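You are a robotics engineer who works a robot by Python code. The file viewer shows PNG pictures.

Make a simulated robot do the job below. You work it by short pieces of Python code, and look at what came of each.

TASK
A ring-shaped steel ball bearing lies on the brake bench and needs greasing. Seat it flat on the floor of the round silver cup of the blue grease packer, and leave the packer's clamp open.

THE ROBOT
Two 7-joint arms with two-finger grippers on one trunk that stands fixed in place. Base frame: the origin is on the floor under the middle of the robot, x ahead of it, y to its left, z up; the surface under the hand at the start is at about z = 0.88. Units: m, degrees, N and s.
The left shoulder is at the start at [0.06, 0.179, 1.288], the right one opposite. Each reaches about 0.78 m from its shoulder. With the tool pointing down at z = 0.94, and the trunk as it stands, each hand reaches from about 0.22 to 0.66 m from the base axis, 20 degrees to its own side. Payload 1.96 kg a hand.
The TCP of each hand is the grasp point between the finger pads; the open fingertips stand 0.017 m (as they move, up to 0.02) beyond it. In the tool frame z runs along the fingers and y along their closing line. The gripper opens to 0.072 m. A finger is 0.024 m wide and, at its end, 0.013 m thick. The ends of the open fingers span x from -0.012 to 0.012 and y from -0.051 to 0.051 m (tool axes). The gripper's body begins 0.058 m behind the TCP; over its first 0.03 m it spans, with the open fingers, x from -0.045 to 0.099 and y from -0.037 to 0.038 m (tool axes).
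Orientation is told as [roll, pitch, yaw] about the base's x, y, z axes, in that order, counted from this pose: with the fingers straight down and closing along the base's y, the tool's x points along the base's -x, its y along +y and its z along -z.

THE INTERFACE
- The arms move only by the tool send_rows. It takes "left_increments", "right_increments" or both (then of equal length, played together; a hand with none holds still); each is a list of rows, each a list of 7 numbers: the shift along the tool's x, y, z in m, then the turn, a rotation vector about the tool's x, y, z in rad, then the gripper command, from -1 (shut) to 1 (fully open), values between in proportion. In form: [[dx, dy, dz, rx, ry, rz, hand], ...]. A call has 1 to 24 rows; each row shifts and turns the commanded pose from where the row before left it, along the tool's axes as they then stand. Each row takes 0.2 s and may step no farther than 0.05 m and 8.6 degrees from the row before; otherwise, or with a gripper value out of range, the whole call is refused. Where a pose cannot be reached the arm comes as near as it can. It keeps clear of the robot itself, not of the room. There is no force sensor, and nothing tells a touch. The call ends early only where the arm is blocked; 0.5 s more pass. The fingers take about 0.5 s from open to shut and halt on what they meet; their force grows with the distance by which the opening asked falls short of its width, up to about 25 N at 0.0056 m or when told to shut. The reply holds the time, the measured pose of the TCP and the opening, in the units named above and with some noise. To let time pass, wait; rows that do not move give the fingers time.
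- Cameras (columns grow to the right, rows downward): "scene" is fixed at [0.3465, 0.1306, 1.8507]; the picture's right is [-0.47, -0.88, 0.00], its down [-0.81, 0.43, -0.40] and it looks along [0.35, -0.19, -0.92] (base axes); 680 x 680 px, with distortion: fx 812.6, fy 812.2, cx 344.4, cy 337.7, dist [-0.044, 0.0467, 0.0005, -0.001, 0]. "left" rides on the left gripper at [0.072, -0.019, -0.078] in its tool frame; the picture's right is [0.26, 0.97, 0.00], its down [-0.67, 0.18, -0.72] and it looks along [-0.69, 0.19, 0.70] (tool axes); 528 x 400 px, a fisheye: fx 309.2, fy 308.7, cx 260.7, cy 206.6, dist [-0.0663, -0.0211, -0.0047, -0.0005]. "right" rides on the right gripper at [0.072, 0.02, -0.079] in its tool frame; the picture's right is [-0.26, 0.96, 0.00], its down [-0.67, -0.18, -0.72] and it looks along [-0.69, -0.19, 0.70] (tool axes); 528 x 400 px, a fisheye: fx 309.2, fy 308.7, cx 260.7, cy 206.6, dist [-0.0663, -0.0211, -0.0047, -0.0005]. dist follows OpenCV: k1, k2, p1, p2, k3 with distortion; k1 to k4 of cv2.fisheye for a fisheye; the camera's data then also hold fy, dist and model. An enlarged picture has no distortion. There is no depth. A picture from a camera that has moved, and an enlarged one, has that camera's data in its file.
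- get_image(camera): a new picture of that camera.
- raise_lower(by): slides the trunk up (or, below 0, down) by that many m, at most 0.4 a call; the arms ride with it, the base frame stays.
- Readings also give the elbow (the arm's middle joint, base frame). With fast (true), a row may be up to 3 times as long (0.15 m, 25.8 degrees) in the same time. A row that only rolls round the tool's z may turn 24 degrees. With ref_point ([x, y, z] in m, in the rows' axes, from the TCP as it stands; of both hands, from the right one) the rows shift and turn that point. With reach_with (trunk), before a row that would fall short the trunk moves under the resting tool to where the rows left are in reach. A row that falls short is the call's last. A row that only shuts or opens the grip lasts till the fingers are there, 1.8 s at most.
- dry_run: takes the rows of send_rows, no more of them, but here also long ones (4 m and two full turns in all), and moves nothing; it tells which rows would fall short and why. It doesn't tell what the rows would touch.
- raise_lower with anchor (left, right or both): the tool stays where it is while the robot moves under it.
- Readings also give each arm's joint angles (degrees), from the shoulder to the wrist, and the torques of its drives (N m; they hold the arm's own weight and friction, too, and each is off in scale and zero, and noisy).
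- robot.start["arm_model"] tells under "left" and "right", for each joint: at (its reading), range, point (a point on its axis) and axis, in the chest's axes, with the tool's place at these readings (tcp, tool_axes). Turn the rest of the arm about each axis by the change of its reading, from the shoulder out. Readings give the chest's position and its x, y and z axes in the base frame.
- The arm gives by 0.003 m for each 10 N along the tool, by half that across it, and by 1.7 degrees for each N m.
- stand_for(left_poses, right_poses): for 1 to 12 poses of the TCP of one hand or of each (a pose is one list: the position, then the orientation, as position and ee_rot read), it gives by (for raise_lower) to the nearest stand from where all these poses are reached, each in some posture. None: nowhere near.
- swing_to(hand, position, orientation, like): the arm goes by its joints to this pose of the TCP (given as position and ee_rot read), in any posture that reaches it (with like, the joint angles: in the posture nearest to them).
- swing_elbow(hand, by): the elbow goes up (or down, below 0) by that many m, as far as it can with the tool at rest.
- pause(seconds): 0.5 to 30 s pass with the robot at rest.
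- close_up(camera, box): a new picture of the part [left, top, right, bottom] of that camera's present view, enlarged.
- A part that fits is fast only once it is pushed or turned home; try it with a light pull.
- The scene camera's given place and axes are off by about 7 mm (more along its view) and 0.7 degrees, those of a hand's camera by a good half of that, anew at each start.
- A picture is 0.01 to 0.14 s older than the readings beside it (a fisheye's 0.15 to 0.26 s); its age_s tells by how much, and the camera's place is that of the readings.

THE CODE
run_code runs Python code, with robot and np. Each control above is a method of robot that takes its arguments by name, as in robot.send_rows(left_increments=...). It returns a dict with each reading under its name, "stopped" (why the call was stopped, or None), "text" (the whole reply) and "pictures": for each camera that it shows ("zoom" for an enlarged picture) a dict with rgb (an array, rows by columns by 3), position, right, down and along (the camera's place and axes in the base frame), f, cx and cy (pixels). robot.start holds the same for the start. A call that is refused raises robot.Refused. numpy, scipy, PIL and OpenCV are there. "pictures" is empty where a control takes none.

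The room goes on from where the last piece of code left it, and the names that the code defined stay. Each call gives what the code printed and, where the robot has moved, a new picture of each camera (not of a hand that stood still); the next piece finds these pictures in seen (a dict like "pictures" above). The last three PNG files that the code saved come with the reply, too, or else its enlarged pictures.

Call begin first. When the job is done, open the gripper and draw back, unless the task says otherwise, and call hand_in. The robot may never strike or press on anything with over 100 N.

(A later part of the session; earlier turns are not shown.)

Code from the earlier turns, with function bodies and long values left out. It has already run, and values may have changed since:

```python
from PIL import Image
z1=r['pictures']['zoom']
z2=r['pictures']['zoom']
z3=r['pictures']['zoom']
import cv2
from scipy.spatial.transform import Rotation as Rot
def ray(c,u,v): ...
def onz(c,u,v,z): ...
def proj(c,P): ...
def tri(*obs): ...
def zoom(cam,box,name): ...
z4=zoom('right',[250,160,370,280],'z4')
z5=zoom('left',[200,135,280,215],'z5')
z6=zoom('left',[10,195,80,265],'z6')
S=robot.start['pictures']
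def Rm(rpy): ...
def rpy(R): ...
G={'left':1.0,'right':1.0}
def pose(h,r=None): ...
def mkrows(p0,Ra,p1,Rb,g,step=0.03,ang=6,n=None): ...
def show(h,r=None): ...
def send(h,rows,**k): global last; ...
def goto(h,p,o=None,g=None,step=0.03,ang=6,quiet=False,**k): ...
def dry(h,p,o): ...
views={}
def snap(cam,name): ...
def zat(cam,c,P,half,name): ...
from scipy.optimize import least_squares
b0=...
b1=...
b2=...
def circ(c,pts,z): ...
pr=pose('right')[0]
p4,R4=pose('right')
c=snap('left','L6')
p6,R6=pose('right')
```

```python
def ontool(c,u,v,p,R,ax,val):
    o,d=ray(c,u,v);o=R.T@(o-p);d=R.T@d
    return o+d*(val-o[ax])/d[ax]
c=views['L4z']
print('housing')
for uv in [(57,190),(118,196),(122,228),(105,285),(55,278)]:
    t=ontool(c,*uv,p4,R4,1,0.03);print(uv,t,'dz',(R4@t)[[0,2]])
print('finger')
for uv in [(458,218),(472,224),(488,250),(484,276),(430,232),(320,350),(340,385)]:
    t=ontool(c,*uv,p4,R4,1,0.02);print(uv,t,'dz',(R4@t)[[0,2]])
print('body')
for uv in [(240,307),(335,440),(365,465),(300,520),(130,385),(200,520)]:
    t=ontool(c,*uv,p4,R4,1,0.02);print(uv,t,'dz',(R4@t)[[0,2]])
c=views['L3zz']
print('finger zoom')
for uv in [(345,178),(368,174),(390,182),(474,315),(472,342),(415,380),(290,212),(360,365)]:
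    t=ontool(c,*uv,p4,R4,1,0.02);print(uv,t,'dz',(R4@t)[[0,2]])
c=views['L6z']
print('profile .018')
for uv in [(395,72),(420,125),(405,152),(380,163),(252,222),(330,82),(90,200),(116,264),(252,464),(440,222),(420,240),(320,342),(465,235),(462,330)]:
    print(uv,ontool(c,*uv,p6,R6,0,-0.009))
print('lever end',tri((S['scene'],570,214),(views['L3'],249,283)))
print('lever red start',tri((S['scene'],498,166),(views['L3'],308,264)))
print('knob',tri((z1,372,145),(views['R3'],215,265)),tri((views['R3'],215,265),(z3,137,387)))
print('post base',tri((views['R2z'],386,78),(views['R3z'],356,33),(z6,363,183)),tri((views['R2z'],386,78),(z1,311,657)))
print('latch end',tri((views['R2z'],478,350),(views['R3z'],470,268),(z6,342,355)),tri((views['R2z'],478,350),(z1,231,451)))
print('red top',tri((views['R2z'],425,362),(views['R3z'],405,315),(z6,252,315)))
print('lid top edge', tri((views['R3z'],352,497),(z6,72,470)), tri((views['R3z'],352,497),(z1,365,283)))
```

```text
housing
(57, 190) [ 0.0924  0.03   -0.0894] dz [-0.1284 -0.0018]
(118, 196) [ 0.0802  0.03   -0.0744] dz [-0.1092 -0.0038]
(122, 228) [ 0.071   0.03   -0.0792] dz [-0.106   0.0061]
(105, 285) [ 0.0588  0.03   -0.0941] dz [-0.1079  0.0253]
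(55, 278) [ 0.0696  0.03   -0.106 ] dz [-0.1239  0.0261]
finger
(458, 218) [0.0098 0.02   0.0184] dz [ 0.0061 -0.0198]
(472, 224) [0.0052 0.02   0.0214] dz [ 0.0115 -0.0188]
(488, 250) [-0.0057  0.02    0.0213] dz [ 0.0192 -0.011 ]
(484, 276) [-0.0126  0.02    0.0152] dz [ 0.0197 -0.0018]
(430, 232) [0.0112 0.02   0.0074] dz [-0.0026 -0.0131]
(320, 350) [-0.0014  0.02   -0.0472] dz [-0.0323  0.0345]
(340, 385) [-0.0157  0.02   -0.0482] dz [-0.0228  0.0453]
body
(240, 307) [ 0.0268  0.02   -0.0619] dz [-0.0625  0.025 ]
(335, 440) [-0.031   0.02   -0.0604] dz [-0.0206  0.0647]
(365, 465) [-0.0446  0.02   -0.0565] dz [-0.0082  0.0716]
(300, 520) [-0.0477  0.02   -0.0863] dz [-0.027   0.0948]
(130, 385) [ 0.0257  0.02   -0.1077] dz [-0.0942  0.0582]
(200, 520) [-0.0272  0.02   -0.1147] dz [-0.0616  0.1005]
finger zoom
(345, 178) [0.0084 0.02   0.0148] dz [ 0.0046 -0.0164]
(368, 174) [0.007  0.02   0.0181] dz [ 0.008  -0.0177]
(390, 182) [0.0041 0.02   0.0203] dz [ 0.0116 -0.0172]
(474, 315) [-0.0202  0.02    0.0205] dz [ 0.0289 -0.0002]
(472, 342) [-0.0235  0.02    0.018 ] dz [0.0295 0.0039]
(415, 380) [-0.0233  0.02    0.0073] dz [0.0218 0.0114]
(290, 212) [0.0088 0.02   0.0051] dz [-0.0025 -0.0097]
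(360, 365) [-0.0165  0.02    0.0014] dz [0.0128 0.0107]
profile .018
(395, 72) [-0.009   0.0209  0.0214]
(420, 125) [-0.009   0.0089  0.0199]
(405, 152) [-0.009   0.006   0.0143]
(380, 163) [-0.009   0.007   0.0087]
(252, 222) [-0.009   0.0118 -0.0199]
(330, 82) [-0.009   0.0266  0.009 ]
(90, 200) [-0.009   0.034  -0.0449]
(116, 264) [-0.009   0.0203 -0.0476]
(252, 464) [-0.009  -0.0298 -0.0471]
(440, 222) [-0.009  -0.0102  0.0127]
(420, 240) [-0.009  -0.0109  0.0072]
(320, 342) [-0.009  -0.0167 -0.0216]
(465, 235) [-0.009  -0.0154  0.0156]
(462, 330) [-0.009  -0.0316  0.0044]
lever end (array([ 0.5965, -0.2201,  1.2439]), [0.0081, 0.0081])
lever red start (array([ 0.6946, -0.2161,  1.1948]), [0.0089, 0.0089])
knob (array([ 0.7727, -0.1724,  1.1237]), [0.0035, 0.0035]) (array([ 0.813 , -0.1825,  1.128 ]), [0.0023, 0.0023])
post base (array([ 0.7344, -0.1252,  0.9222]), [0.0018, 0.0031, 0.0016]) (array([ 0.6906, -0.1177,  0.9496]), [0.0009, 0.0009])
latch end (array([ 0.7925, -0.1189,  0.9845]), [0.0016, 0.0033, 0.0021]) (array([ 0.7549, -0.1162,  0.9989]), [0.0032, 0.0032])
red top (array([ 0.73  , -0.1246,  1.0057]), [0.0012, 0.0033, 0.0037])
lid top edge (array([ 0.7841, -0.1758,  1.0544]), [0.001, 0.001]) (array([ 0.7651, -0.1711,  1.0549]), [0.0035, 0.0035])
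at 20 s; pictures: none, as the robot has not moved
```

```python
send('right',[[0,0,0,0,0,np.radians(22.5),G['right']]]*4); show('right')
goto('left',[0.42,0.42,1.10],[0,-20,-30])
last=robot.raise_lower(by=-0.15,anchor='both'); show('left');show('right')
print(last['left_elbow'],last['right_elbow'])
for th in (38,42,45,48):
  for x in (0.74,0.75,0.76):
    print(th,x,robot.stand_for(right_poses=[[x,-0.19,0.975,0,-th,0],[x-0.005,-0.19,1.0,0,-th,0]])['text'])
print(onz(S['scene'],191,551,0.905),onz(z2,333,337,0.905))
```

```text
right [0.5194, -0.0485, 1.0608] [0.3, -44.8, -0.8] w 0.0182 q [-47.8, 44.4, -27.8, 117.8, 14.5, -18.1, 19.5] tq [0.35, -12.01, -2.81, -3.05, 0.02, -0.68, -0.03] chest 1.2873 stopped None
left [0.4191, 0.42, 1.0986] [-0.1, -19.9, -29.6] w 0.0717 q [63.5, 36.3, 25.6, 106.3, 7.3, 34.3, -78.6] tq [-0.23, -16.99, 2.24, -2.84, 0.09, -0.21, 0.0] chest 1.2871 stopped None
left [0.4202, 0.4191, 1.099] [0.0, -19.9, -29.7] w 0.0717 q [65.8, 20.9, 28.3, 102.3, 11.1, 52.4, -75.7] tq [0.34, -15.34, 1.94, -3.48, 0.26, -0.16, -0.02] chest 1.1637 stopped None
right [0.5198, -0.0481, 1.0611] [0.0, -44.7, -0.4] w 0.0182 q [-64.3, 26.3, -47.4, 120.2, 13.2, 0.0, 14.5] tq [0.06, -8.13, -2.95, -4.46, -0.06, -0.78, -0.03] chest 1.1637 stopped None
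[0.1247, 0.2856, 1.4057] [0.1415, -0.0627, 1.3956]
38 0.74 by: None
38 0.75 by: None
38 0.76 by: None
42 0.74 by: 0.0
42 0.75 by: None
42 0.76 by: None
45 0.74 by: 0.0
45 0.75 by: -0.1
45 0.76 by: None
48 0.74 by: 0.0
48 0.75 by: 0.0
48 0.76 by: None
[0.5544 0.2182 0.905 ] [0.5532 0.2185 0.905 ]
at 26 s; pictures: scene, right, left
```

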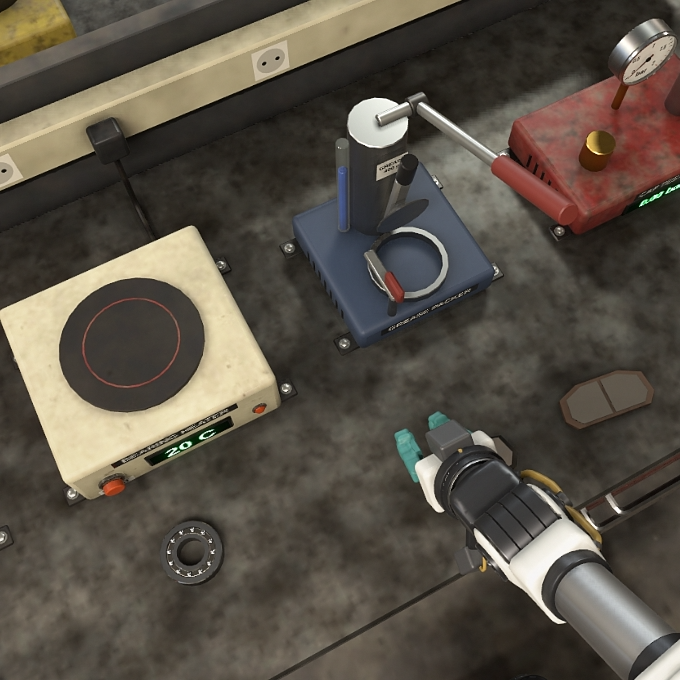

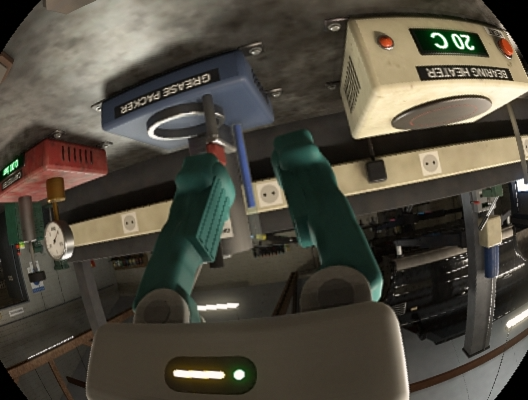

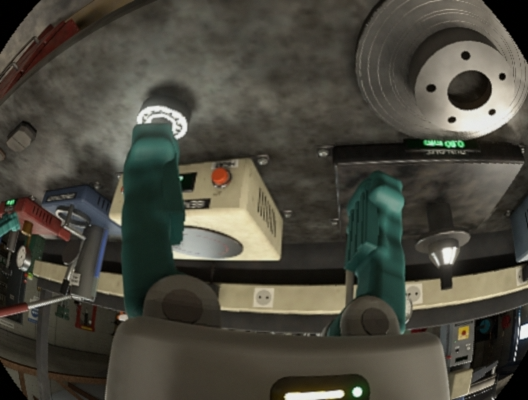

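```python
goto('right',[0.61,-0.11,1.07],[0,-45,0],g=1.0)
c=snap('right','R4'); zat('right',c,[0.75,-0.165,0.96],70,'R4z')
send('right',[[0,0,0,0,0,np.radians(20),G['right']]]*7); show('right')
c=snap('right','R5'); zat('right',c,[0.75,-0.165,0.96],70,'R5z')
print(c['position'],last['right_elbow'])
```

```text
right [0.6105, -0.1092, 1.0701] [-0.2, -45.2, 0.2] w 0.0722 q [-24.6, 30.6, -18.5, 102.0, 7.0, 4.2, 5.5] tq [0.43, -12.16, -1.38, -5.4, 0.0, -0.84, 0.0] chest 1.1636 stopped None
right [0.6099, -0.1092, 1.0684] [32.6, 32.9, -130.3] w 0.0722 q [-39.9, 34.9, -38.0, 101.8, 68.1, 10.5, 92.2] tq [0.2, -11.24, -3.67, -5.45, 0.01, -0.55, -0.02] chest 1.1636 stopped None
[ 0.6028 -0.0786  1.1741] [0.211, -0.0817, 1.3728]
at 30 s; pictures: scene, right, R4z.png, R5z.png
```

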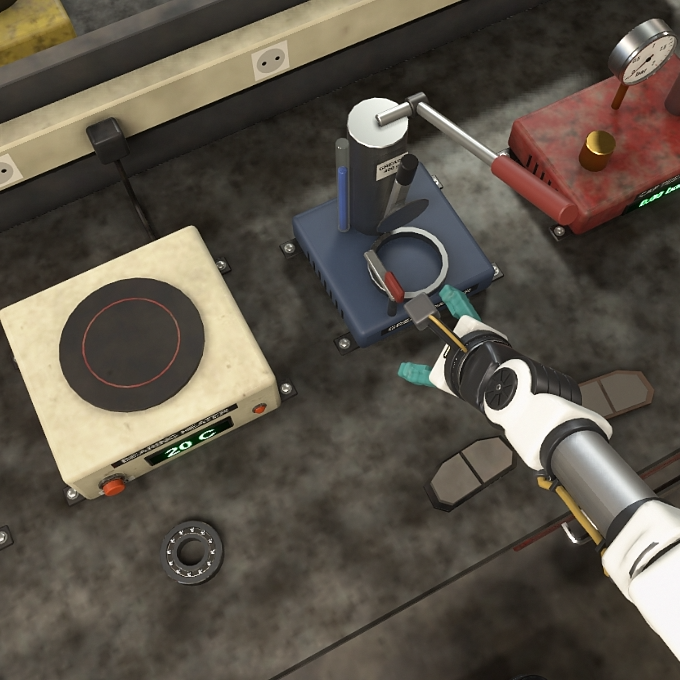

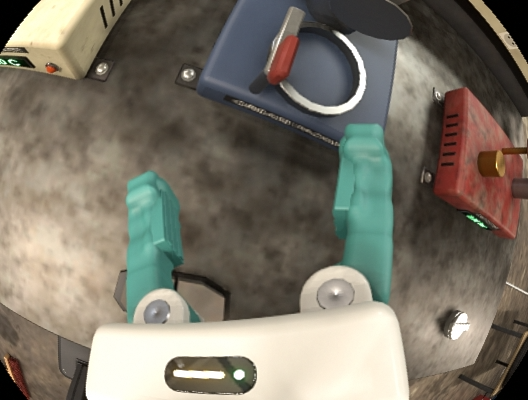

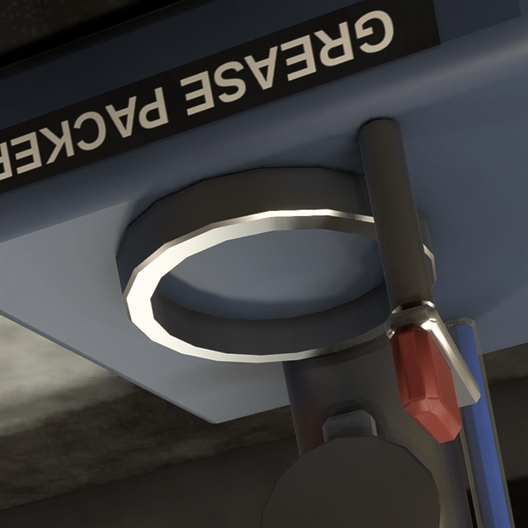

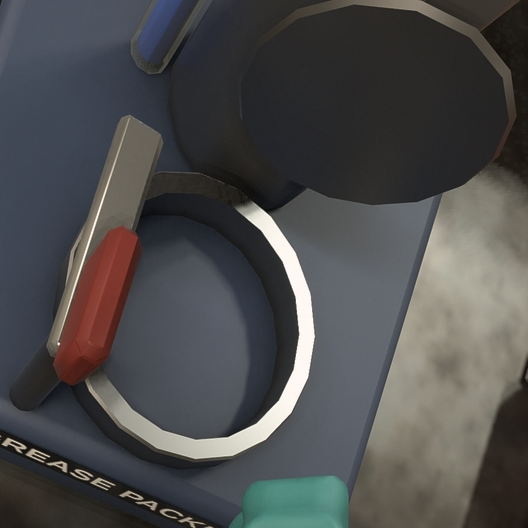

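```python
def Rt(tilt,yaw,roll=0): return Rm([0,-tilt,yaw])@Rot.from_euler('z',roll,degrees=True).as_matrix()
goto('right',[0.55,-0.05,1.06],Rt(45,10,140))
goto('right',[0.52,0.17,0.99],Rt(45,30,140))
c=snap('right','R6'); zat('right',c,[0.567,0.227,0.90],70,'R6z')
goto('right',[0.52,0.17,1.03],Rt(45,30,140))
send('right',[[0,0,0,0,0,np.radians(-20),G['right']]]*7); show('right')
goto('right',[0.52,0.18,1.0],Rt(20,30,0))
c=snap('right','R7'); zat('right',c,[0.567,0.227,0.90],70,'R7z')
print(last['right_elbow'])
```

```text
right [0.5513, -0.0493, 1.0639] [33.3, 32.6, -119.7] w 0.0722 q [-18.6, 21.8, -2.5, 114.8, 66.2, -4.3, 78.6] tq [0.92, -10.75, -0.47, -5.56, -0.16, -0.27, -0.01] chest 1.1621 stopped None
right [0.52, 0.166, 0.9885] [32.8, 33.0, -100.2] w 0.0722 q [-31.7, 43.5, 9.3, 96.0, 65.7, -11.5, 76.4] tq [0.65, -14.45, 1.33, -4.88, -0.22, -0.32, 0.01] chest 1.1621 stopped None
right [0.5174, 0.1731, 1.0289] [32.5, 32.6, -99.9] w 0.0722 q [-34.6, 38.1, 6.4, 95.5, 100.5, -9.6, 43.2] tq [0.15, -13.37, 0.52, -5.5, -0.26, 0.13, 0.03] chest 1.1621 stopped None
right [0.5192, 0.1739, 1.0297] [0.2, -44.9, 30.1] w 0.0722 q [-25.3, 39.4, 18.3, 95.2, 93.0, -14.6, -94.5] tq [0.67, -13.41, 1.8, -5.42, -0.21, 0.12, -0.03] chest 1.1616 stopped None
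right [0.5201, 0.1791, 1.001] [0.0, -19.8, 29.9] w 0.0722 q [-14.7, 57.9, 41.8, 70.2, 129.2, -48.5, -144.7] tq [-0.24, -14.27, 4.38, -4.54, -0.24, 0.4, 0.01] chest 1.1616 stopped None
[0.2897, -0.0942, 1.2819]
at 38 s; pictures: scene, right, R6z.png, R7z.png
```

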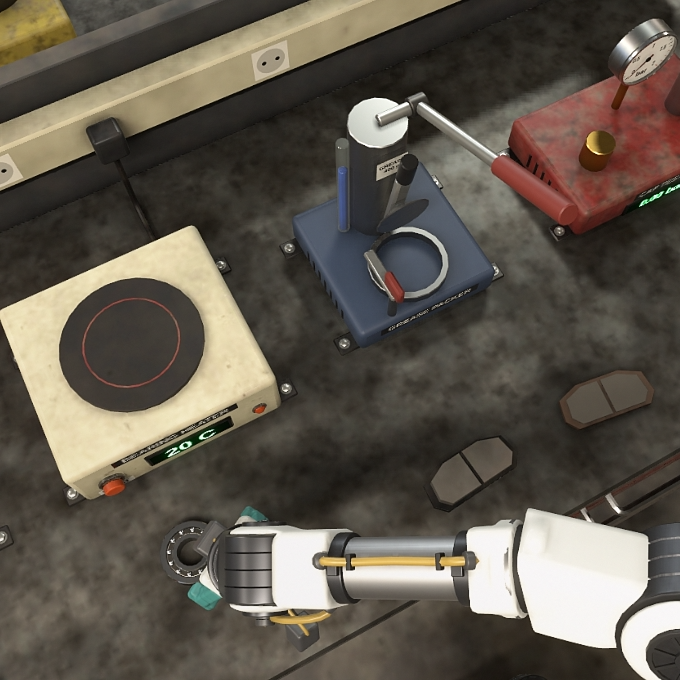

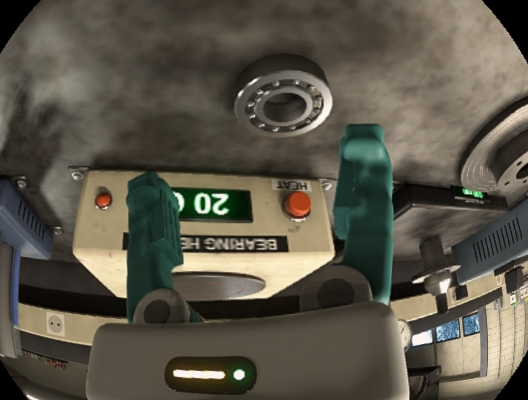

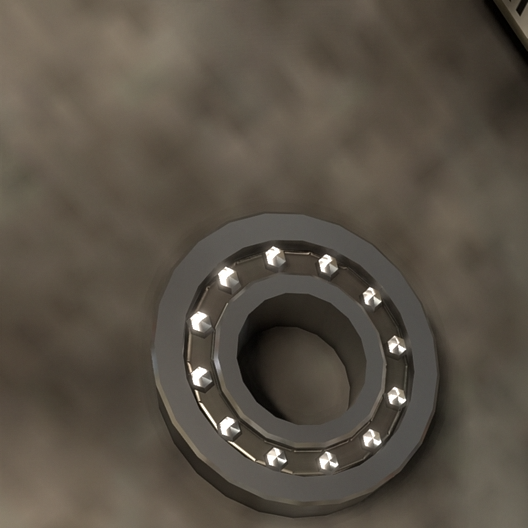

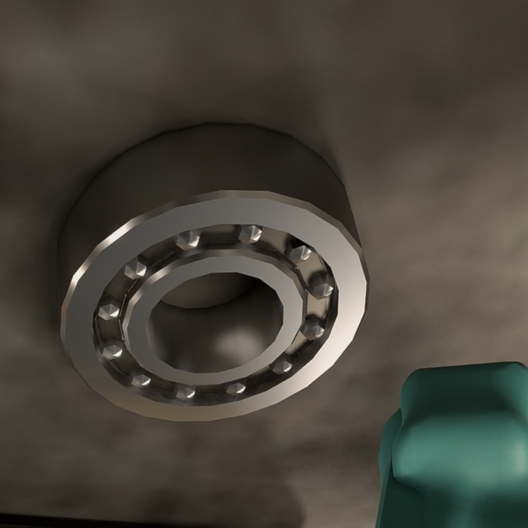

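```python
V=dict(views); V.update(z1=z1,z2=z2,z3=z3,z4=z4,z5=z5,z6=z6,Ss=S['scene'],Sl=S['left'],Sr=S['right'])
def who(n):
    if n in('z1','z2','Ss') or n.startswith('C'): return 0
    if n in('z3','z5','z6','Sl') or n.startswith('L'): return 1
    return 2
balls={'z5':b0,'L1z':b1,'L2z':b2,
'R6z':[(275,258),(328,265),(372,297),(397,346),(397,396),(372,438),(329,461),(276,458),(229,427),(202,378),(200,322),(228,277)],
'R7z':[(188,239),(250,233),(299,251),(321,286),(313,328),(282,366),(236,387),(185,391),(139,380),(112,351),(107,311),(134,269)],
'z2':[(341,204),(403,221),(446,269),(459,334),(439,400),(388,450),(321,466),(258,450),(214,401),(203,335),(224,269),(275,222)]}
cupin={'R5z':[(158,193),(200,195),(235,207),(265,243),(290,286),(298,335),(293,380),(269,416),(237,433),(196,439),(152,427),(120,398),(103,372)],
'R4z':[(152,298),(158,281),(183,259),(221,240),(270,231),(321,228),(368,239),(157,318),(172,336),(207,348),(250,355),(297,351),(342,342),(380,324)],
'R2z':[(134,238),(147,213),(173,195),(212,179),(262,171),(318,169),(365,177),(136,261),(153,280),(190,293),(240,299),(290,297)],
'R3z':[(136,175),(145,160),(173,143),(215,128),(268,119),(323,117),(140,187),(165,198),(205,205),(255,207)],
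'z1':[(483,482),(477,449),(457,417),(427,395),(389,382),(349,380),(313,388),(479,515),(466,546),(441,570),(407,583),(370,587)],
'z4':[(189,283),(193,262),(208,243),(237,226),(273,214),(315,210),(195,308),(213,330),(243,343),(280,348),(318,344)],
'z6':[(154,208),(163,196),(189,190),(225,193),(265,204),(305,221),(158,228),(178,250),(208,270)]}
pts={'pFL':{'Ss':(345,343),'R2':(307,72),'R3':(254,49),'R5':(188,75),'z3':(432,129)},
'hFR':{'Ss':(286,388),'R2':(385,49),'R3':(335,26),'R5':(102,68),'L2':(50,170),'L1':(70,213),'R7':(77,174),'R1':(437,205),'Sr':(417,159)},
'lamp':{'Ss':(260,409),'R2':(437,62),'R3':(385,44),'R5':(51,68),'L2':(65,191),'L1':(86,237),'R7':(103,201),'R1':(473,213),'Sr':(447,160)},
'hFL':{'Ss':(72,494),'L2':(335,224),'L1':(304,257),'R7':(340,185)},
'post':{'R2z':(386,82),'R3z':(356,36),'R4z':(380,128),'R5z':(27,395),'z1':(311,652),'z6':(363,183)},
'latchend':{'R5z':(144,125),'z1':(231,451),'z6':(342,357),'R4z':(470,402)}}
names=sorted(set(list(balls)+list(cupin)+[n for d in pts.values() for n in d]))
def axes(c): return np.stack([c['right'],c['down'],c['along']],1)
def loc(n,u,v):
    o,d=ray(V[n],u,v); return axes(V[n]).T@d
Lb={n:np.array([loc(n,*p) for p in l]) for n,l in balls.items()}
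Lc={n:np.array([loc(n,*p) for p in l]) for n,l in cupin.items()}
Lp={k:{n:loc(n,*p) for n,p in d.items()} for k,d in pts.items()}
def unpack(x):
    return x[:18].reshape(3,6),x[18:22],x[22:26],x[26:26+3*len(pts)].reshape(-1,3),x[26+3*len(pts):].reshape(-1,6)
def res(x):
    M,B,C,PP,E=unpack(x); out=[]
    out+=list(M[0,:3]/0.007)+list(M[0,3:]/np.radians(0.7))
    for i in(1,2): out+=list(M[i,:3]/0.003)+list(M[i,3:]/np.radians(0.4))
    cams={}
    for j,n in enumerate(names):
        A=axes(V[n]);m=M[who(n)]+(E[j] if who(n) else 0)
        cams[n]=(V[n]['position']+A@m[:3],A@Rot.from_rotvec(m[3:]).as_matrix())
        out+=list(E[j,:3]/0.0006)+list(E[j,3:]/np.radians(0.15))
    for L,Q in((Lb,B),(Lc,C)):
        for n,l in L.items():
            o,A=cams[n];d=l@A.T;q=o+d*((Q[2]-o[2])/d[:,2])[:,None]
            out+=list((np.linalg.norm(q[:,:2]-Q[:2],axis=1)-Q[3])/0.0007)
    for k,P in zip(Lp,PP):
        for n,l in Lp[k].items():
            o,A=cams[n];d=A@l;w=(P-o);r=np.linalg.norm(w)
            out+=list(np.cross(d,w/r)/(0.002 if who(n)==0 else 0.004))
    return np.array(out)
x0=np.r_[np.zeros(18),0.567,0.227,0.905,0.025,0.75,-0.165,0.955,0.043,np.ravel([tri(*[(V[n],*p) for n,p in d.items()])[0] for d in pts.values()]),np.zeros(6*len(names))]
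sol=least_squares(res,x0,x_scale=0.003,loss='soft_l1')
M,B,C,PP,E=unpack(sol.x)
sd=np.sqrt(np.diag(np.linalg.inv(sol.jac.T@sol.jac)))
print('mounts',M[:,:3],np.degrees(M[:,3:]));print('B',B,sd[18:22],'C',C,sd[22:26]);print(dict(zip(pts,PP)));print(sol.cost,len(sol.fun))
def fix(c,i):
    A=axes(c);m=M[i];A2=A@Rot.from_rotvec(m[3:]).as_matrix();d=dict(c)
    d.update(position=c['position']+A@m[:3],right=A2[:,0],down=A2[:,1],along=A2[:,2]);return d
F=lambda n:fix(V[n] if n in V else views[n],who(n))
zb=B[2]
print('OD',circ(F('R6z'),[(152,360),(440,365),(290,212),(310,503),(190,250),(400,270),(200,462),(405,465)],zb),'ID',circ(F('R6z'),[(236,355),(366,360),(295,293),(305,426)],zb))
print('OD',circ(F('L2z'),[(124,310),(440,300),(280,462),(290,133)],zb))
for z in (0.878,0.882,0.886): print(z,np.linalg.norm(onz(F('R7z'),215,123,z)[:2]-B[:2]),np.linalg.norm(onz(F('R7z'),205,307,z)[:2]-B[:2]),np.linalg.norm(onz(F('L1z'),305,335,z)[:2]-B[:2]))
for dz in (0.010,0.012,0.014,0.016): print(dz,[np.linalg.norm(onz(F(n),*p,C[2]-dz)[:2]-C[:2]) for n,p in (('R4z',(290,318)),('R2z',(250,262)),('R5z',(276,330)))])
```

```text
mounts [[-0.0036 -0.0105  0.0052]
 [-0.0013 -0.0025 -0.0006]
 [ 0.0023 -0.0002 -0.0084]] [[-0.1877 -0.358  -0.224 ]
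 [ 0.4319 -0.4979  0.0732]
 [ 0.0781 -0.0168 -0.03  ]]
B [0.5653 0.2231 0.9002 0.0251] [0.0013 0.0009 0.0022 0.0002] C [ 0.7572 -0.1683  0.9457  0.0437] [0.0019 0.0009 0.0017 0.0003]
{'pFL': array([ 0.7176, -0.0561,  0.8858]), 'hFR': array([0.6969, 0.0368, 0.8854]), 'lamp': array([0.6758, 0.0804, 0.9261]), 'hFL': array([0.6963, 0.325 , 0.8845]), 'post': array([ 0.7111, -0.1199,  0.931 ]), 'latchend': array([ 0.7728, -0.1179,  0.9883])}
76.7798419884816 420
OD (array([0.565 , 0.2227, 0.0355]), np.float64(0.0007824175064872832)) ID (array([0.5652, 0.2229, 0.0161]), np.float64(3.268479889580178e-05))
OD (array([0.5656, 0.2235, 0.0354]), np.float64(5.1120395834616805e-05))
0.878 0.032658302921020475 0.019162832761908218 0.01786651836291243
0.882 0.035572216836051926 0.015049239143763863 0.014892905384927428
0.886 0.03849802272845498 0.010968495256788866 0.01192174564717915
0.01 [np.float64(0.035858901241419945), np.float64(0.04136670052795291), np.float64(0.04039162129259385)]
0.012 [np.float64(0.04035434752745203), np.float64(0.04564411551088227), np.float64(0.041897566721393484)]
0.014 [np.float64(0.04485080676837607), np.float64(0.04993022702829939), np.float64(0.043419265513199135)]
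0.016 [np.float64(0.04934800207166857), np.float64(0.05422297283946728), np.float64(0.044955117976049334)]
at 38 s; pictures: none, as the robot has not moved
```

```python
for th in (44,46,48,50,52):
  best=None
  for x in np.arange(0.735,0.775,0.004):
    t=robot.stand_for(right_poses=[[float(x),-0.192,0.965,0,-th,-10]])['text']
    if 'None' not in t: best=(round(x,3),t)
  print(th,best)
dry('right',[0.75,-0.192,0.965],Rt(48,-10))
za=zoom('right',[110,100,410,400],'za'); 
Image.fromarray(cv2.resize(S['left']['rgb'][100:400,110:410],(900,900),interpolation=cv2.INTER_CUBIC)).save('la.png')
Image.fromarray(cv2.resize(views['R5']['rgb'][100:400,110:410],(900,900),interpolation=cv2.INTER_CUBIC)).save('ra.png')
```

```text
44 (np.float64(0.747), 'by: -0.1')
46 (np.float64(0.751), 'by: -0.1')
48 (np.float64(0.755), 'by: -0.1')
50 (np.float64(0.759), 'by: -0.1')
52 (np.float64(0.763), 'by: -0.1')
every row is in reach
at 38 s; pictures: scene, za.png, la.png, ra.png
```

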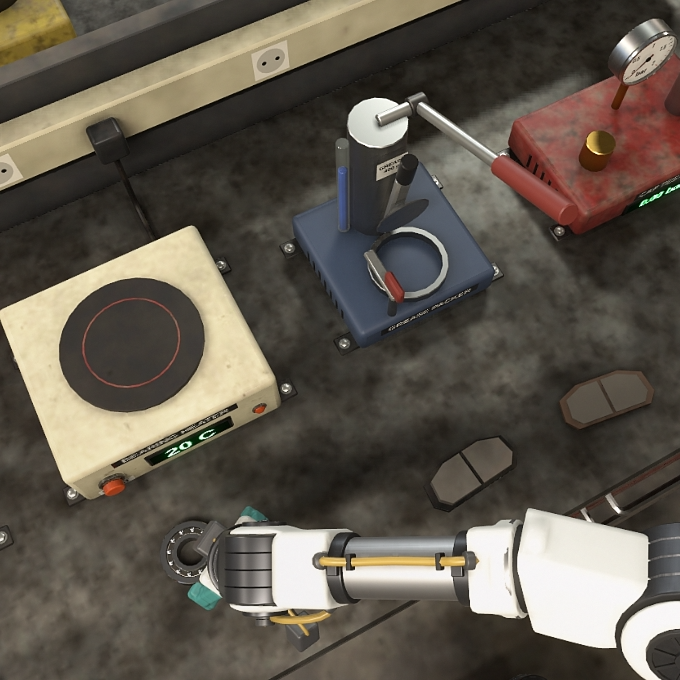

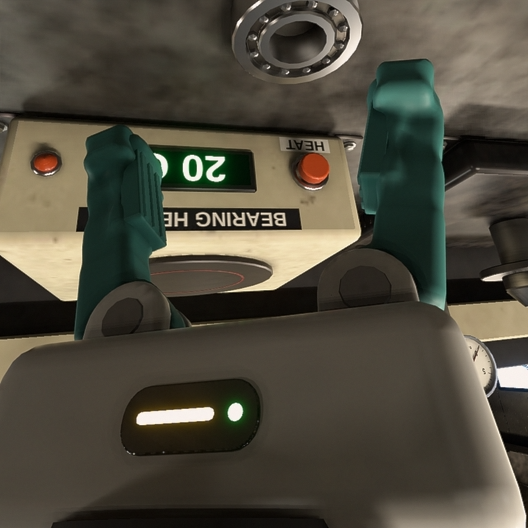

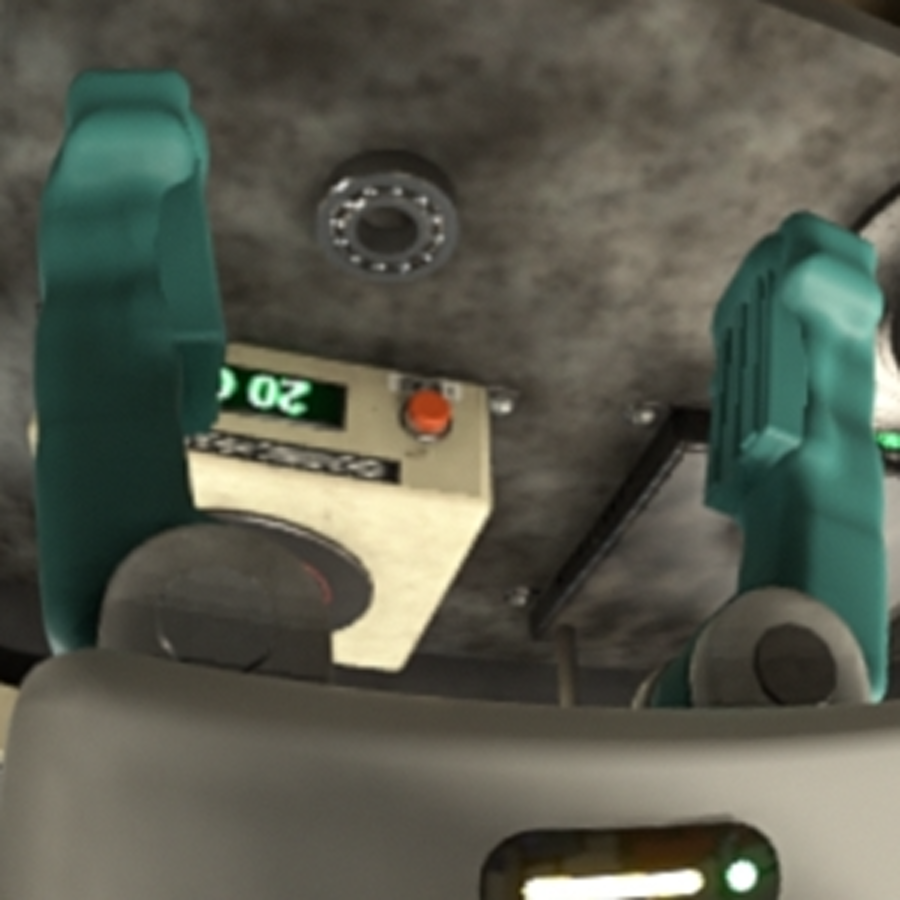

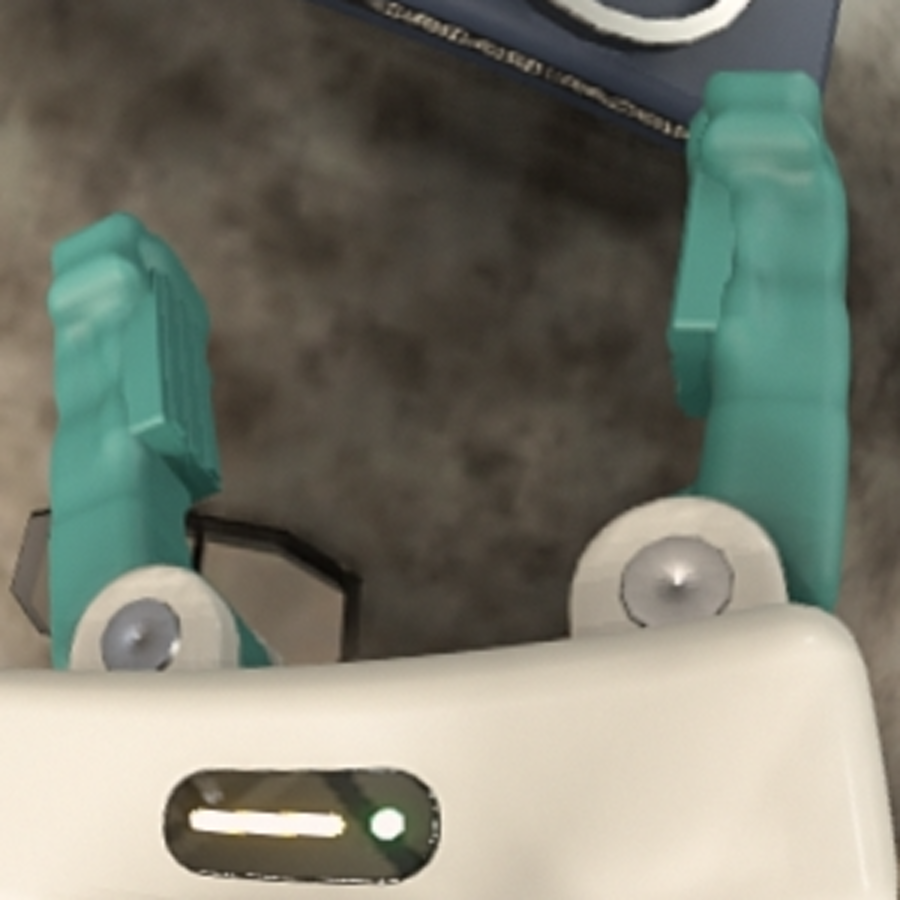

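```python
goto('right',[0.50,0.10,1.08],Rt(25,30))
last=robot.swing_to(hand='right',position=[0.50,0.10,1.08],orientation=[0,-25,30],like=[-30,25,0,105,0,25,0]); show('right'); print(last['right_elbow'])
```

```text
right [0.5013, 0.1003, 1.0774] [-0.2, -25.1, 30.1] w 0.0722 q [4.1, 36.9, 48.8, 94.6, 134.2, -40.6, -146.8] tq [-0.07, -11.12, 4.11, -5.22, -0.15, 0.37, -0.1] chest 1.1624 stopped None
right [0.4998, 0.0994, 1.0799] [0.2, -25.0, 30.1] w 0.0722 q [-34.8, 27.1, -2.8, 94.7, 0.6, 33.2, 2.2] tq [-0.07, -12.97, -0.37, -5.54, -0.11, -0.43, -0.04] chest 1.1616 stopped None
[0.187, -0.0929, 1.3849]
at 42 s; pictures: scene, right
```

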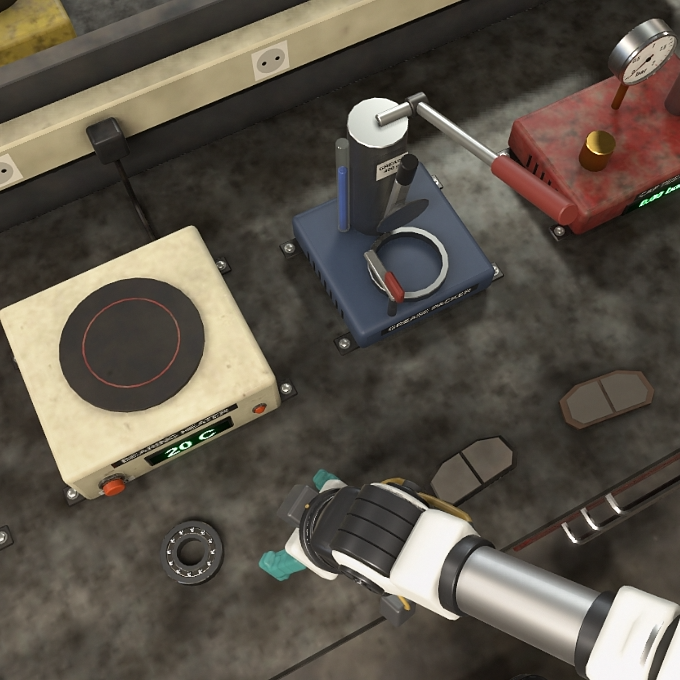

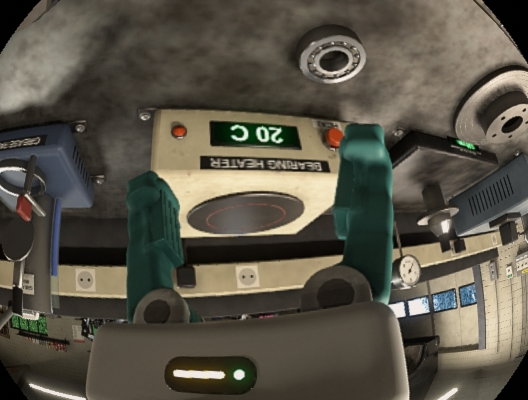

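```python
TILT=47; YAW=35
def fl(yaw):
    a=np.radians(yaw); return np.array([np.cos(a),np.sin(a),0]),np.array([-np.sin(a),np.cos(a),0])
def settle(h,p,o,n=2,tol=0.0007):
    for i in range(n):
        p0,Ra=pose(h); Rb=Rm(o) if np.ndim(o)==1 else o
        if np.linalg.norm(p0-p)<tol and np.degrees(Rot.from_matrix(Ra.T@Rb).magnitude())<0.4: break
        goto(h,p,o,quiet=True)
    show(h)
goto('left',[0.485,0.345,0.99],Rt(36,-66))
fw,lf=fl(YAW)
grip=np.array([B[0],B[1],0.909])-0.006*fw-0.0235*lf
print(grip)
G['right']=-0.083
goto('right',grip+[0,0,0.06],Rt(TILT,YAW),step=0.02,ang=4)
goto('right',grip+[0,0,0.022],Rt(TILT,YAW),step=0.01)
settle('right',grip+[0,0,0.022],Rt(TILT,YAW))
c=snap('left','L8'); zat('left',c,[B[0],B[1],0.91],50,'L8z')
c=snap('right','R8'); zat('right',c,grip+[0,0,0.0]+0.015*lf,110,'R8z')
c=snap('scene','C8'); zat('scene',c,[B[0]-0.01,B[1]-0.02,0.91],57,'C8z')
```

```text
left [0.4837, 0.3457, 0.9866] [0.2, -36.3, -66.4] w 0.0717 q [62.2, 50.6, 36.9, 90.0, 9.8, 53.6, -107.6] tq [0.38, -18.8, 4.06, -2.35, 0.48, 0.18, -0.04] chest 1.1616 stopped None
[0.5739 0.2004 0.909 ]
right [0.5758, 0.1986, 0.9701] [-0.2, -46.7, 35.1] w 0.0329 q [-38.2, 56.1, -2.6, 75.8, -0.5, 1.2, 3.2] tq [0.64, -16.47, 0.08, -5.34, -0.08, -0.91, -0.02] chest 1.1616 stopped None
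right [0.5733, 0.2014, 0.931] [0.1, -47.1, 34.9] w 0.0329 q [-39.0, 61.9, -3.1, 73.6, 0.1, -2.7, 3.7] tq [0.12, -16.65, -0.42, -4.97, 0.06, -0.87, -0.01] chest 1.1616 stopped None
right [0.5741, 0.2003, 0.9292] [0.1, -47.1, 34.9] w 0.0329 q [-38.5, 61.9, -2.7, 73.8, -0.2, -2.8, 3.5] tq [0.59, -15.98, -0.21, -5.45, -0.08, -0.76, -0.06] chest 1.1616 stopped None
at 49 s; pictures: scene, right, left, L8z.png, R8z.png, C8z.png
```

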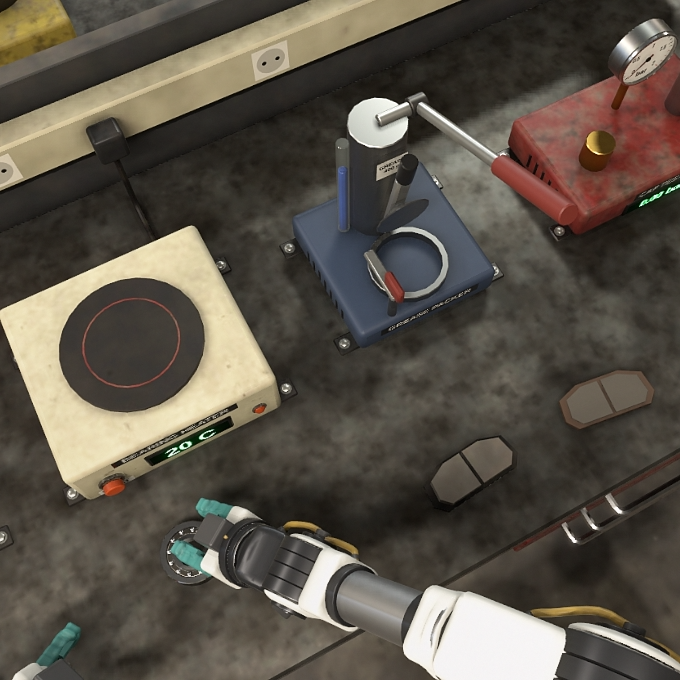

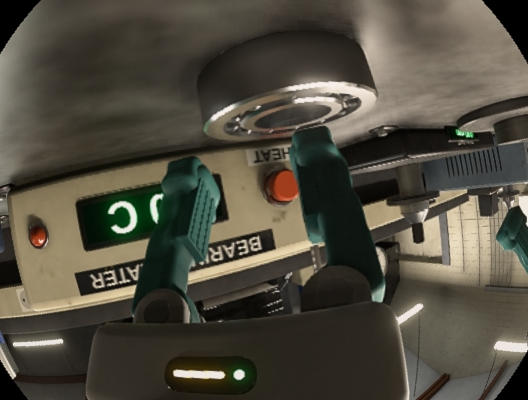

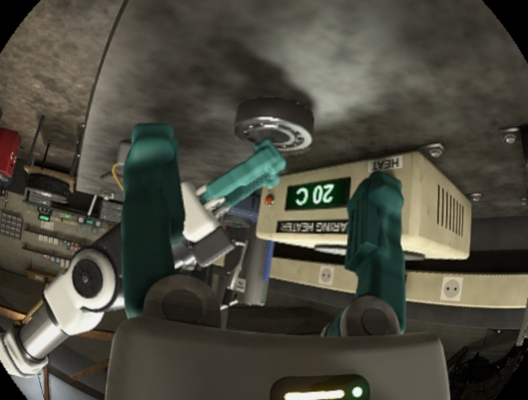

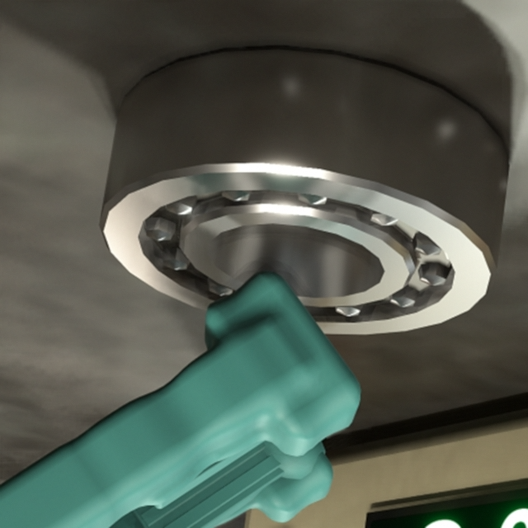

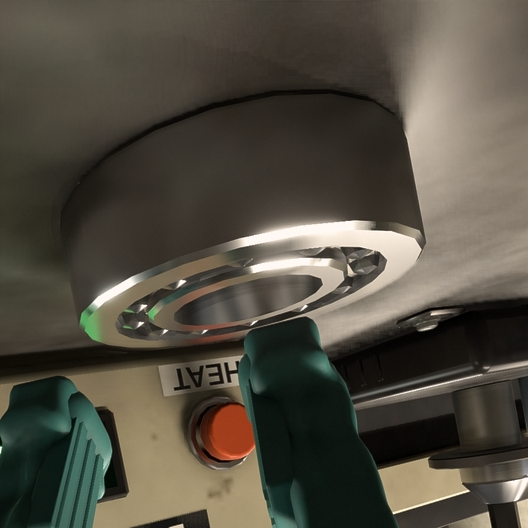

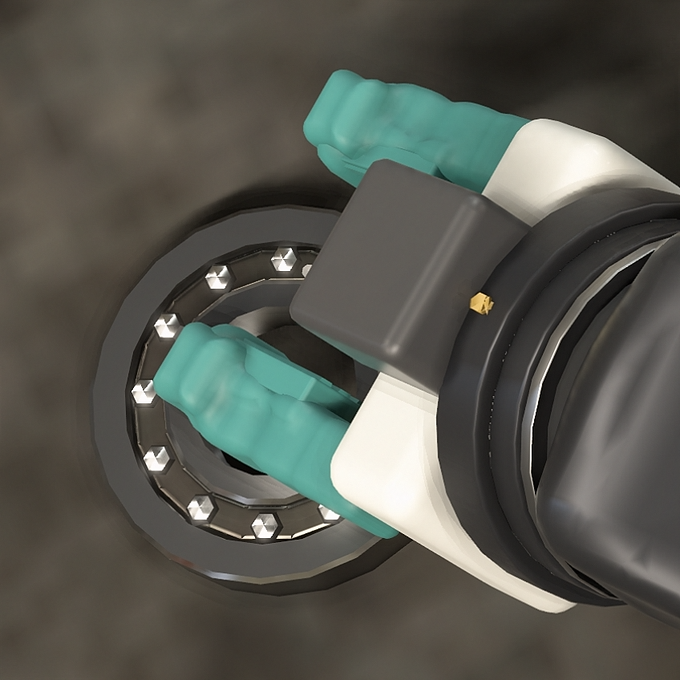

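```python
def circle(c,r,z,n=60):
    a=np.linspace(0,2*np.pi,n);return np.stack([c[0]+r*np.cos(a),c[1]+r*np.sin(a),np.full(n,z)],1)
def overlay(n,curves,out):
    c=F(n);im=np.ascontiguousarray(c['rgb'].copy())
    for P,col in curves:
        cv2.polylines(im,[np.round(proj(c,P)*8).astype(np.int32)],False,col,1,cv2.LINE_AA,3)
    Image.fromarray(im).save(out+'.png')
def fingers(p,R,w):
    o=[]
    for s in(1,-1):
        q=np.array([[0.012,s*w/2,0.02],[0.012,s*(w/2+0.013),0.02],[-0.012,s*(w/2+0.013),0.02],[-0.012,s*w/2,0.02],[0.012,s*w/2,0.02],[0.012,s*w/2,0.005],[0.012,s*(w/2+0.013),0.005],[0.012,s*(w/2+0.013),0.02]])
        o.append((p+q@R.T,(255,255,0)))
    return o
p,R=pose('right')
cur=[(circle(B,0.0355,B[2]),(255,0,0)),(circle(B,0.016,B[2]),(255,0,0)),(circle(B,0.0355,B[2]-0.019),(0,0,255))]+fingers(p,R,0.033)
for n in('L8z','R8z','C8z'): overlay(n,cur,'o'+n)
cen=tri((F('L8z'),298,267),(F('R8z'),250,300));tip=tri((F('L8z'),268,272),(F('R8z'),305,318))
print(cen,tip);d=tip[0]-cen[0];print(d@fw,d@lf,d[2])
```

```text
(array([0.5677, 0.222 , 0.9016]), [0.0004, 0.0004]) (array([0.5578, 0.2277, 0.9083]), [0.001, 0.001])
-0.004808862162009441 0.010339098568431066 0.0066340243244850106
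at 49 s; pictures: oL8z.png, oR8z.png, oC8z.png
```

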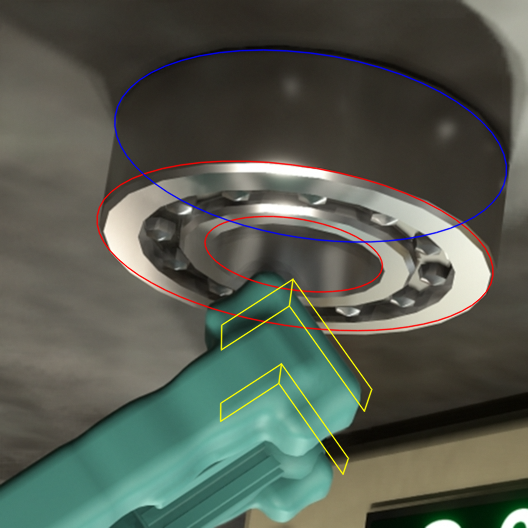

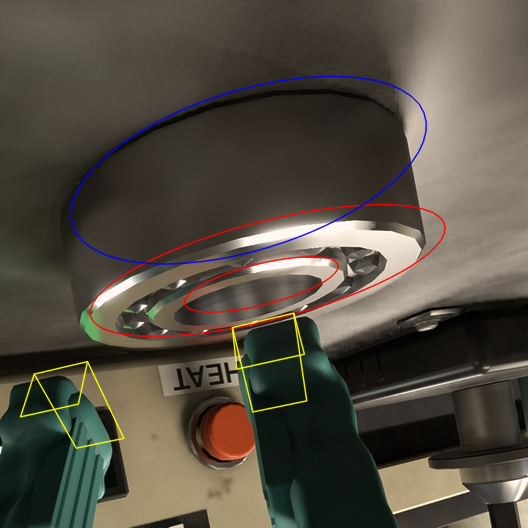

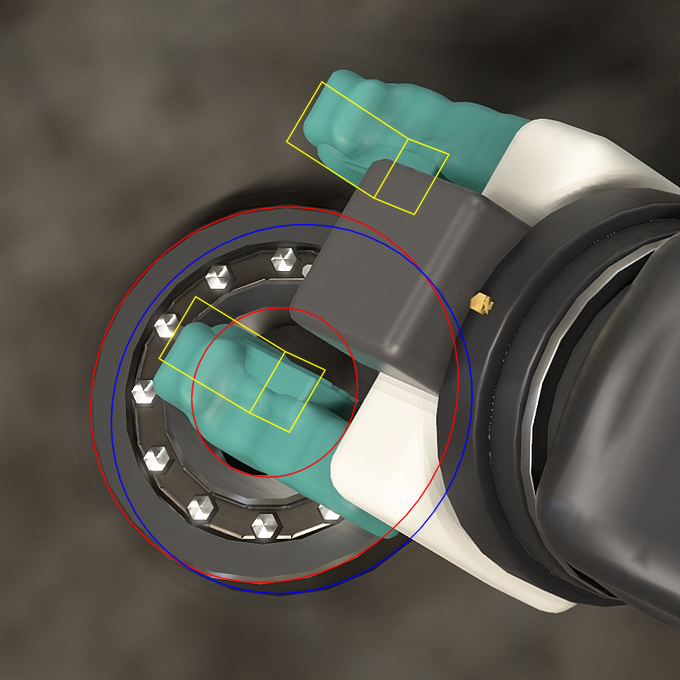

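```python
p,R=pose('right')
t=p+0.0045*fw-0.003*lf
goto('right',t,Rt(TILT,YAW))
grip=np.array([t[0],t[1],0.9116])
goto('right',grip+[0,0,0.008],Rt(TILT,YAW),step=0.004)
goto('right',grip,Rt(TILT,YAW),step=0.003)
def look(k):
    c=snap('left','L%d'%k); zat('left',c,pose('right')[0]+0.024*lf+0.005*fw,55,'L%dz'%k)
    c=snap('right','R%d'%k); zat('right',c,pose('right')[0]+0.012*lf+[0,0,-0.012],125,'R%dz'%k)
    c=snap('scene','C%d'%k); zat('scene',c,pose('right')[0]+0.01*lf,57,'C%dz'%k)
look(9);print(grip)
```

```text
right [0.5788, 0.2006, 0.932] [0.1, -47.2, 34.9] w 0.0329 q [-37.8, 62.6, -2.2, 71.9, -0.5, -1.7, 3.3] tq [0.02, -17.03, -0.73, -5.2, 0.01, -0.83, -0.02] chest 1.1615 stopped None
right [0.5801, 0.2, 0.9186] [-0.3, -46.6, 35.1] w 0.0329 q [-37.9, 64.7, -2.4, 70.5, -0.5, -1.9, 3.3] tq [0.55, -16.77, -0.03, -5.06, -0.09, -0.9, -0.09] chest 1.1615 stopped None
right [0.5788, 0.1996, 0.9107] [0.0, -47.0, 34.9] w 0.0329 q [-37.9, 65.6, -2.3, 70.4, -0.4, -3.1, 3.4] tq [-0.19, -16.36, -0.54, -5.33, 0.01, -0.87, -0.04] chest 1.1615 stopped None
[0.5795 0.2004 0.9116]
at 51 s; pictures: scene, right, L9z.png, R9z.png, C9z.png
```

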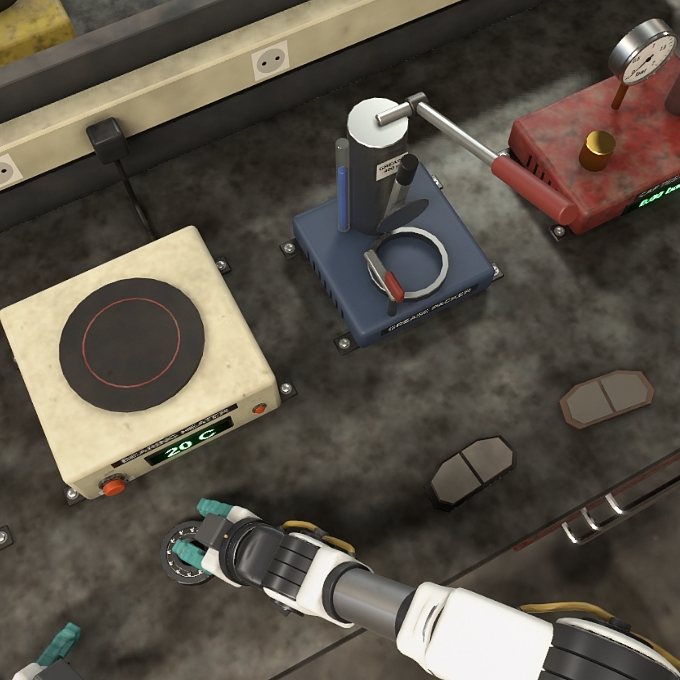

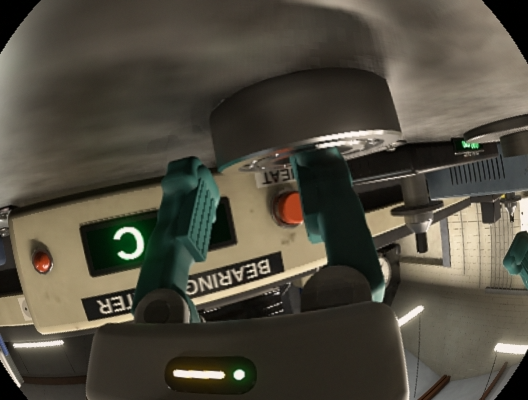

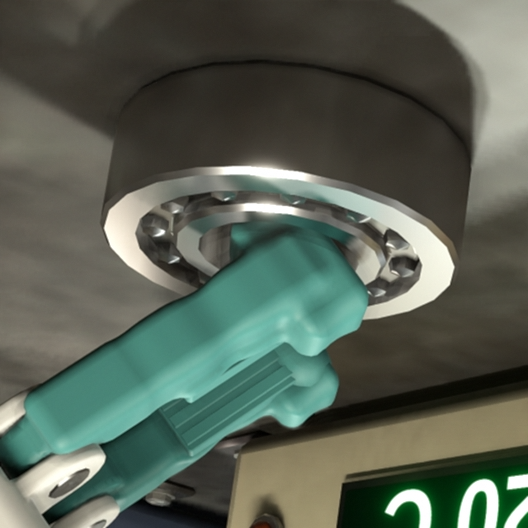

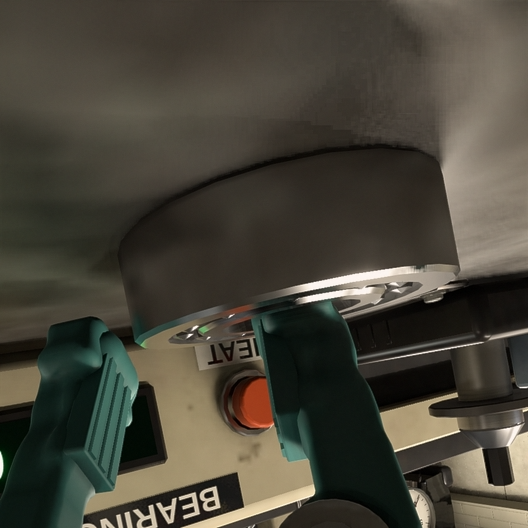

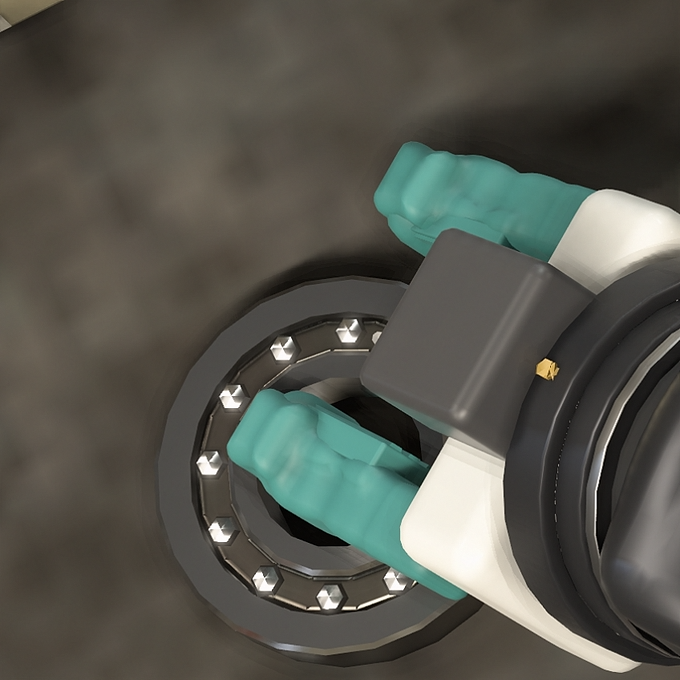

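```python
send('right',[[0,0,0,0,0,0,g] for g in (-0.2,-0.3,-0.4,-0.5,-0.7,-1,-1)]); G['right']=-1; show('right')
look(10)
```

```text
right [0.5787, 0.2002, 0.9124] [-0.1, -47.3, 35.0] w 0.0182 q [-38.1, 65.3, -2.6, 70.9, -0.3, -3.6, 3.4] tq [-0.46, -14.49, 0.08, -4.4, -0.07, -0.42, -0.02] chest 1.1615 stopped None
at 53 s; pictures: scene, right, L10z.png, R10z.png, C10z.png
```

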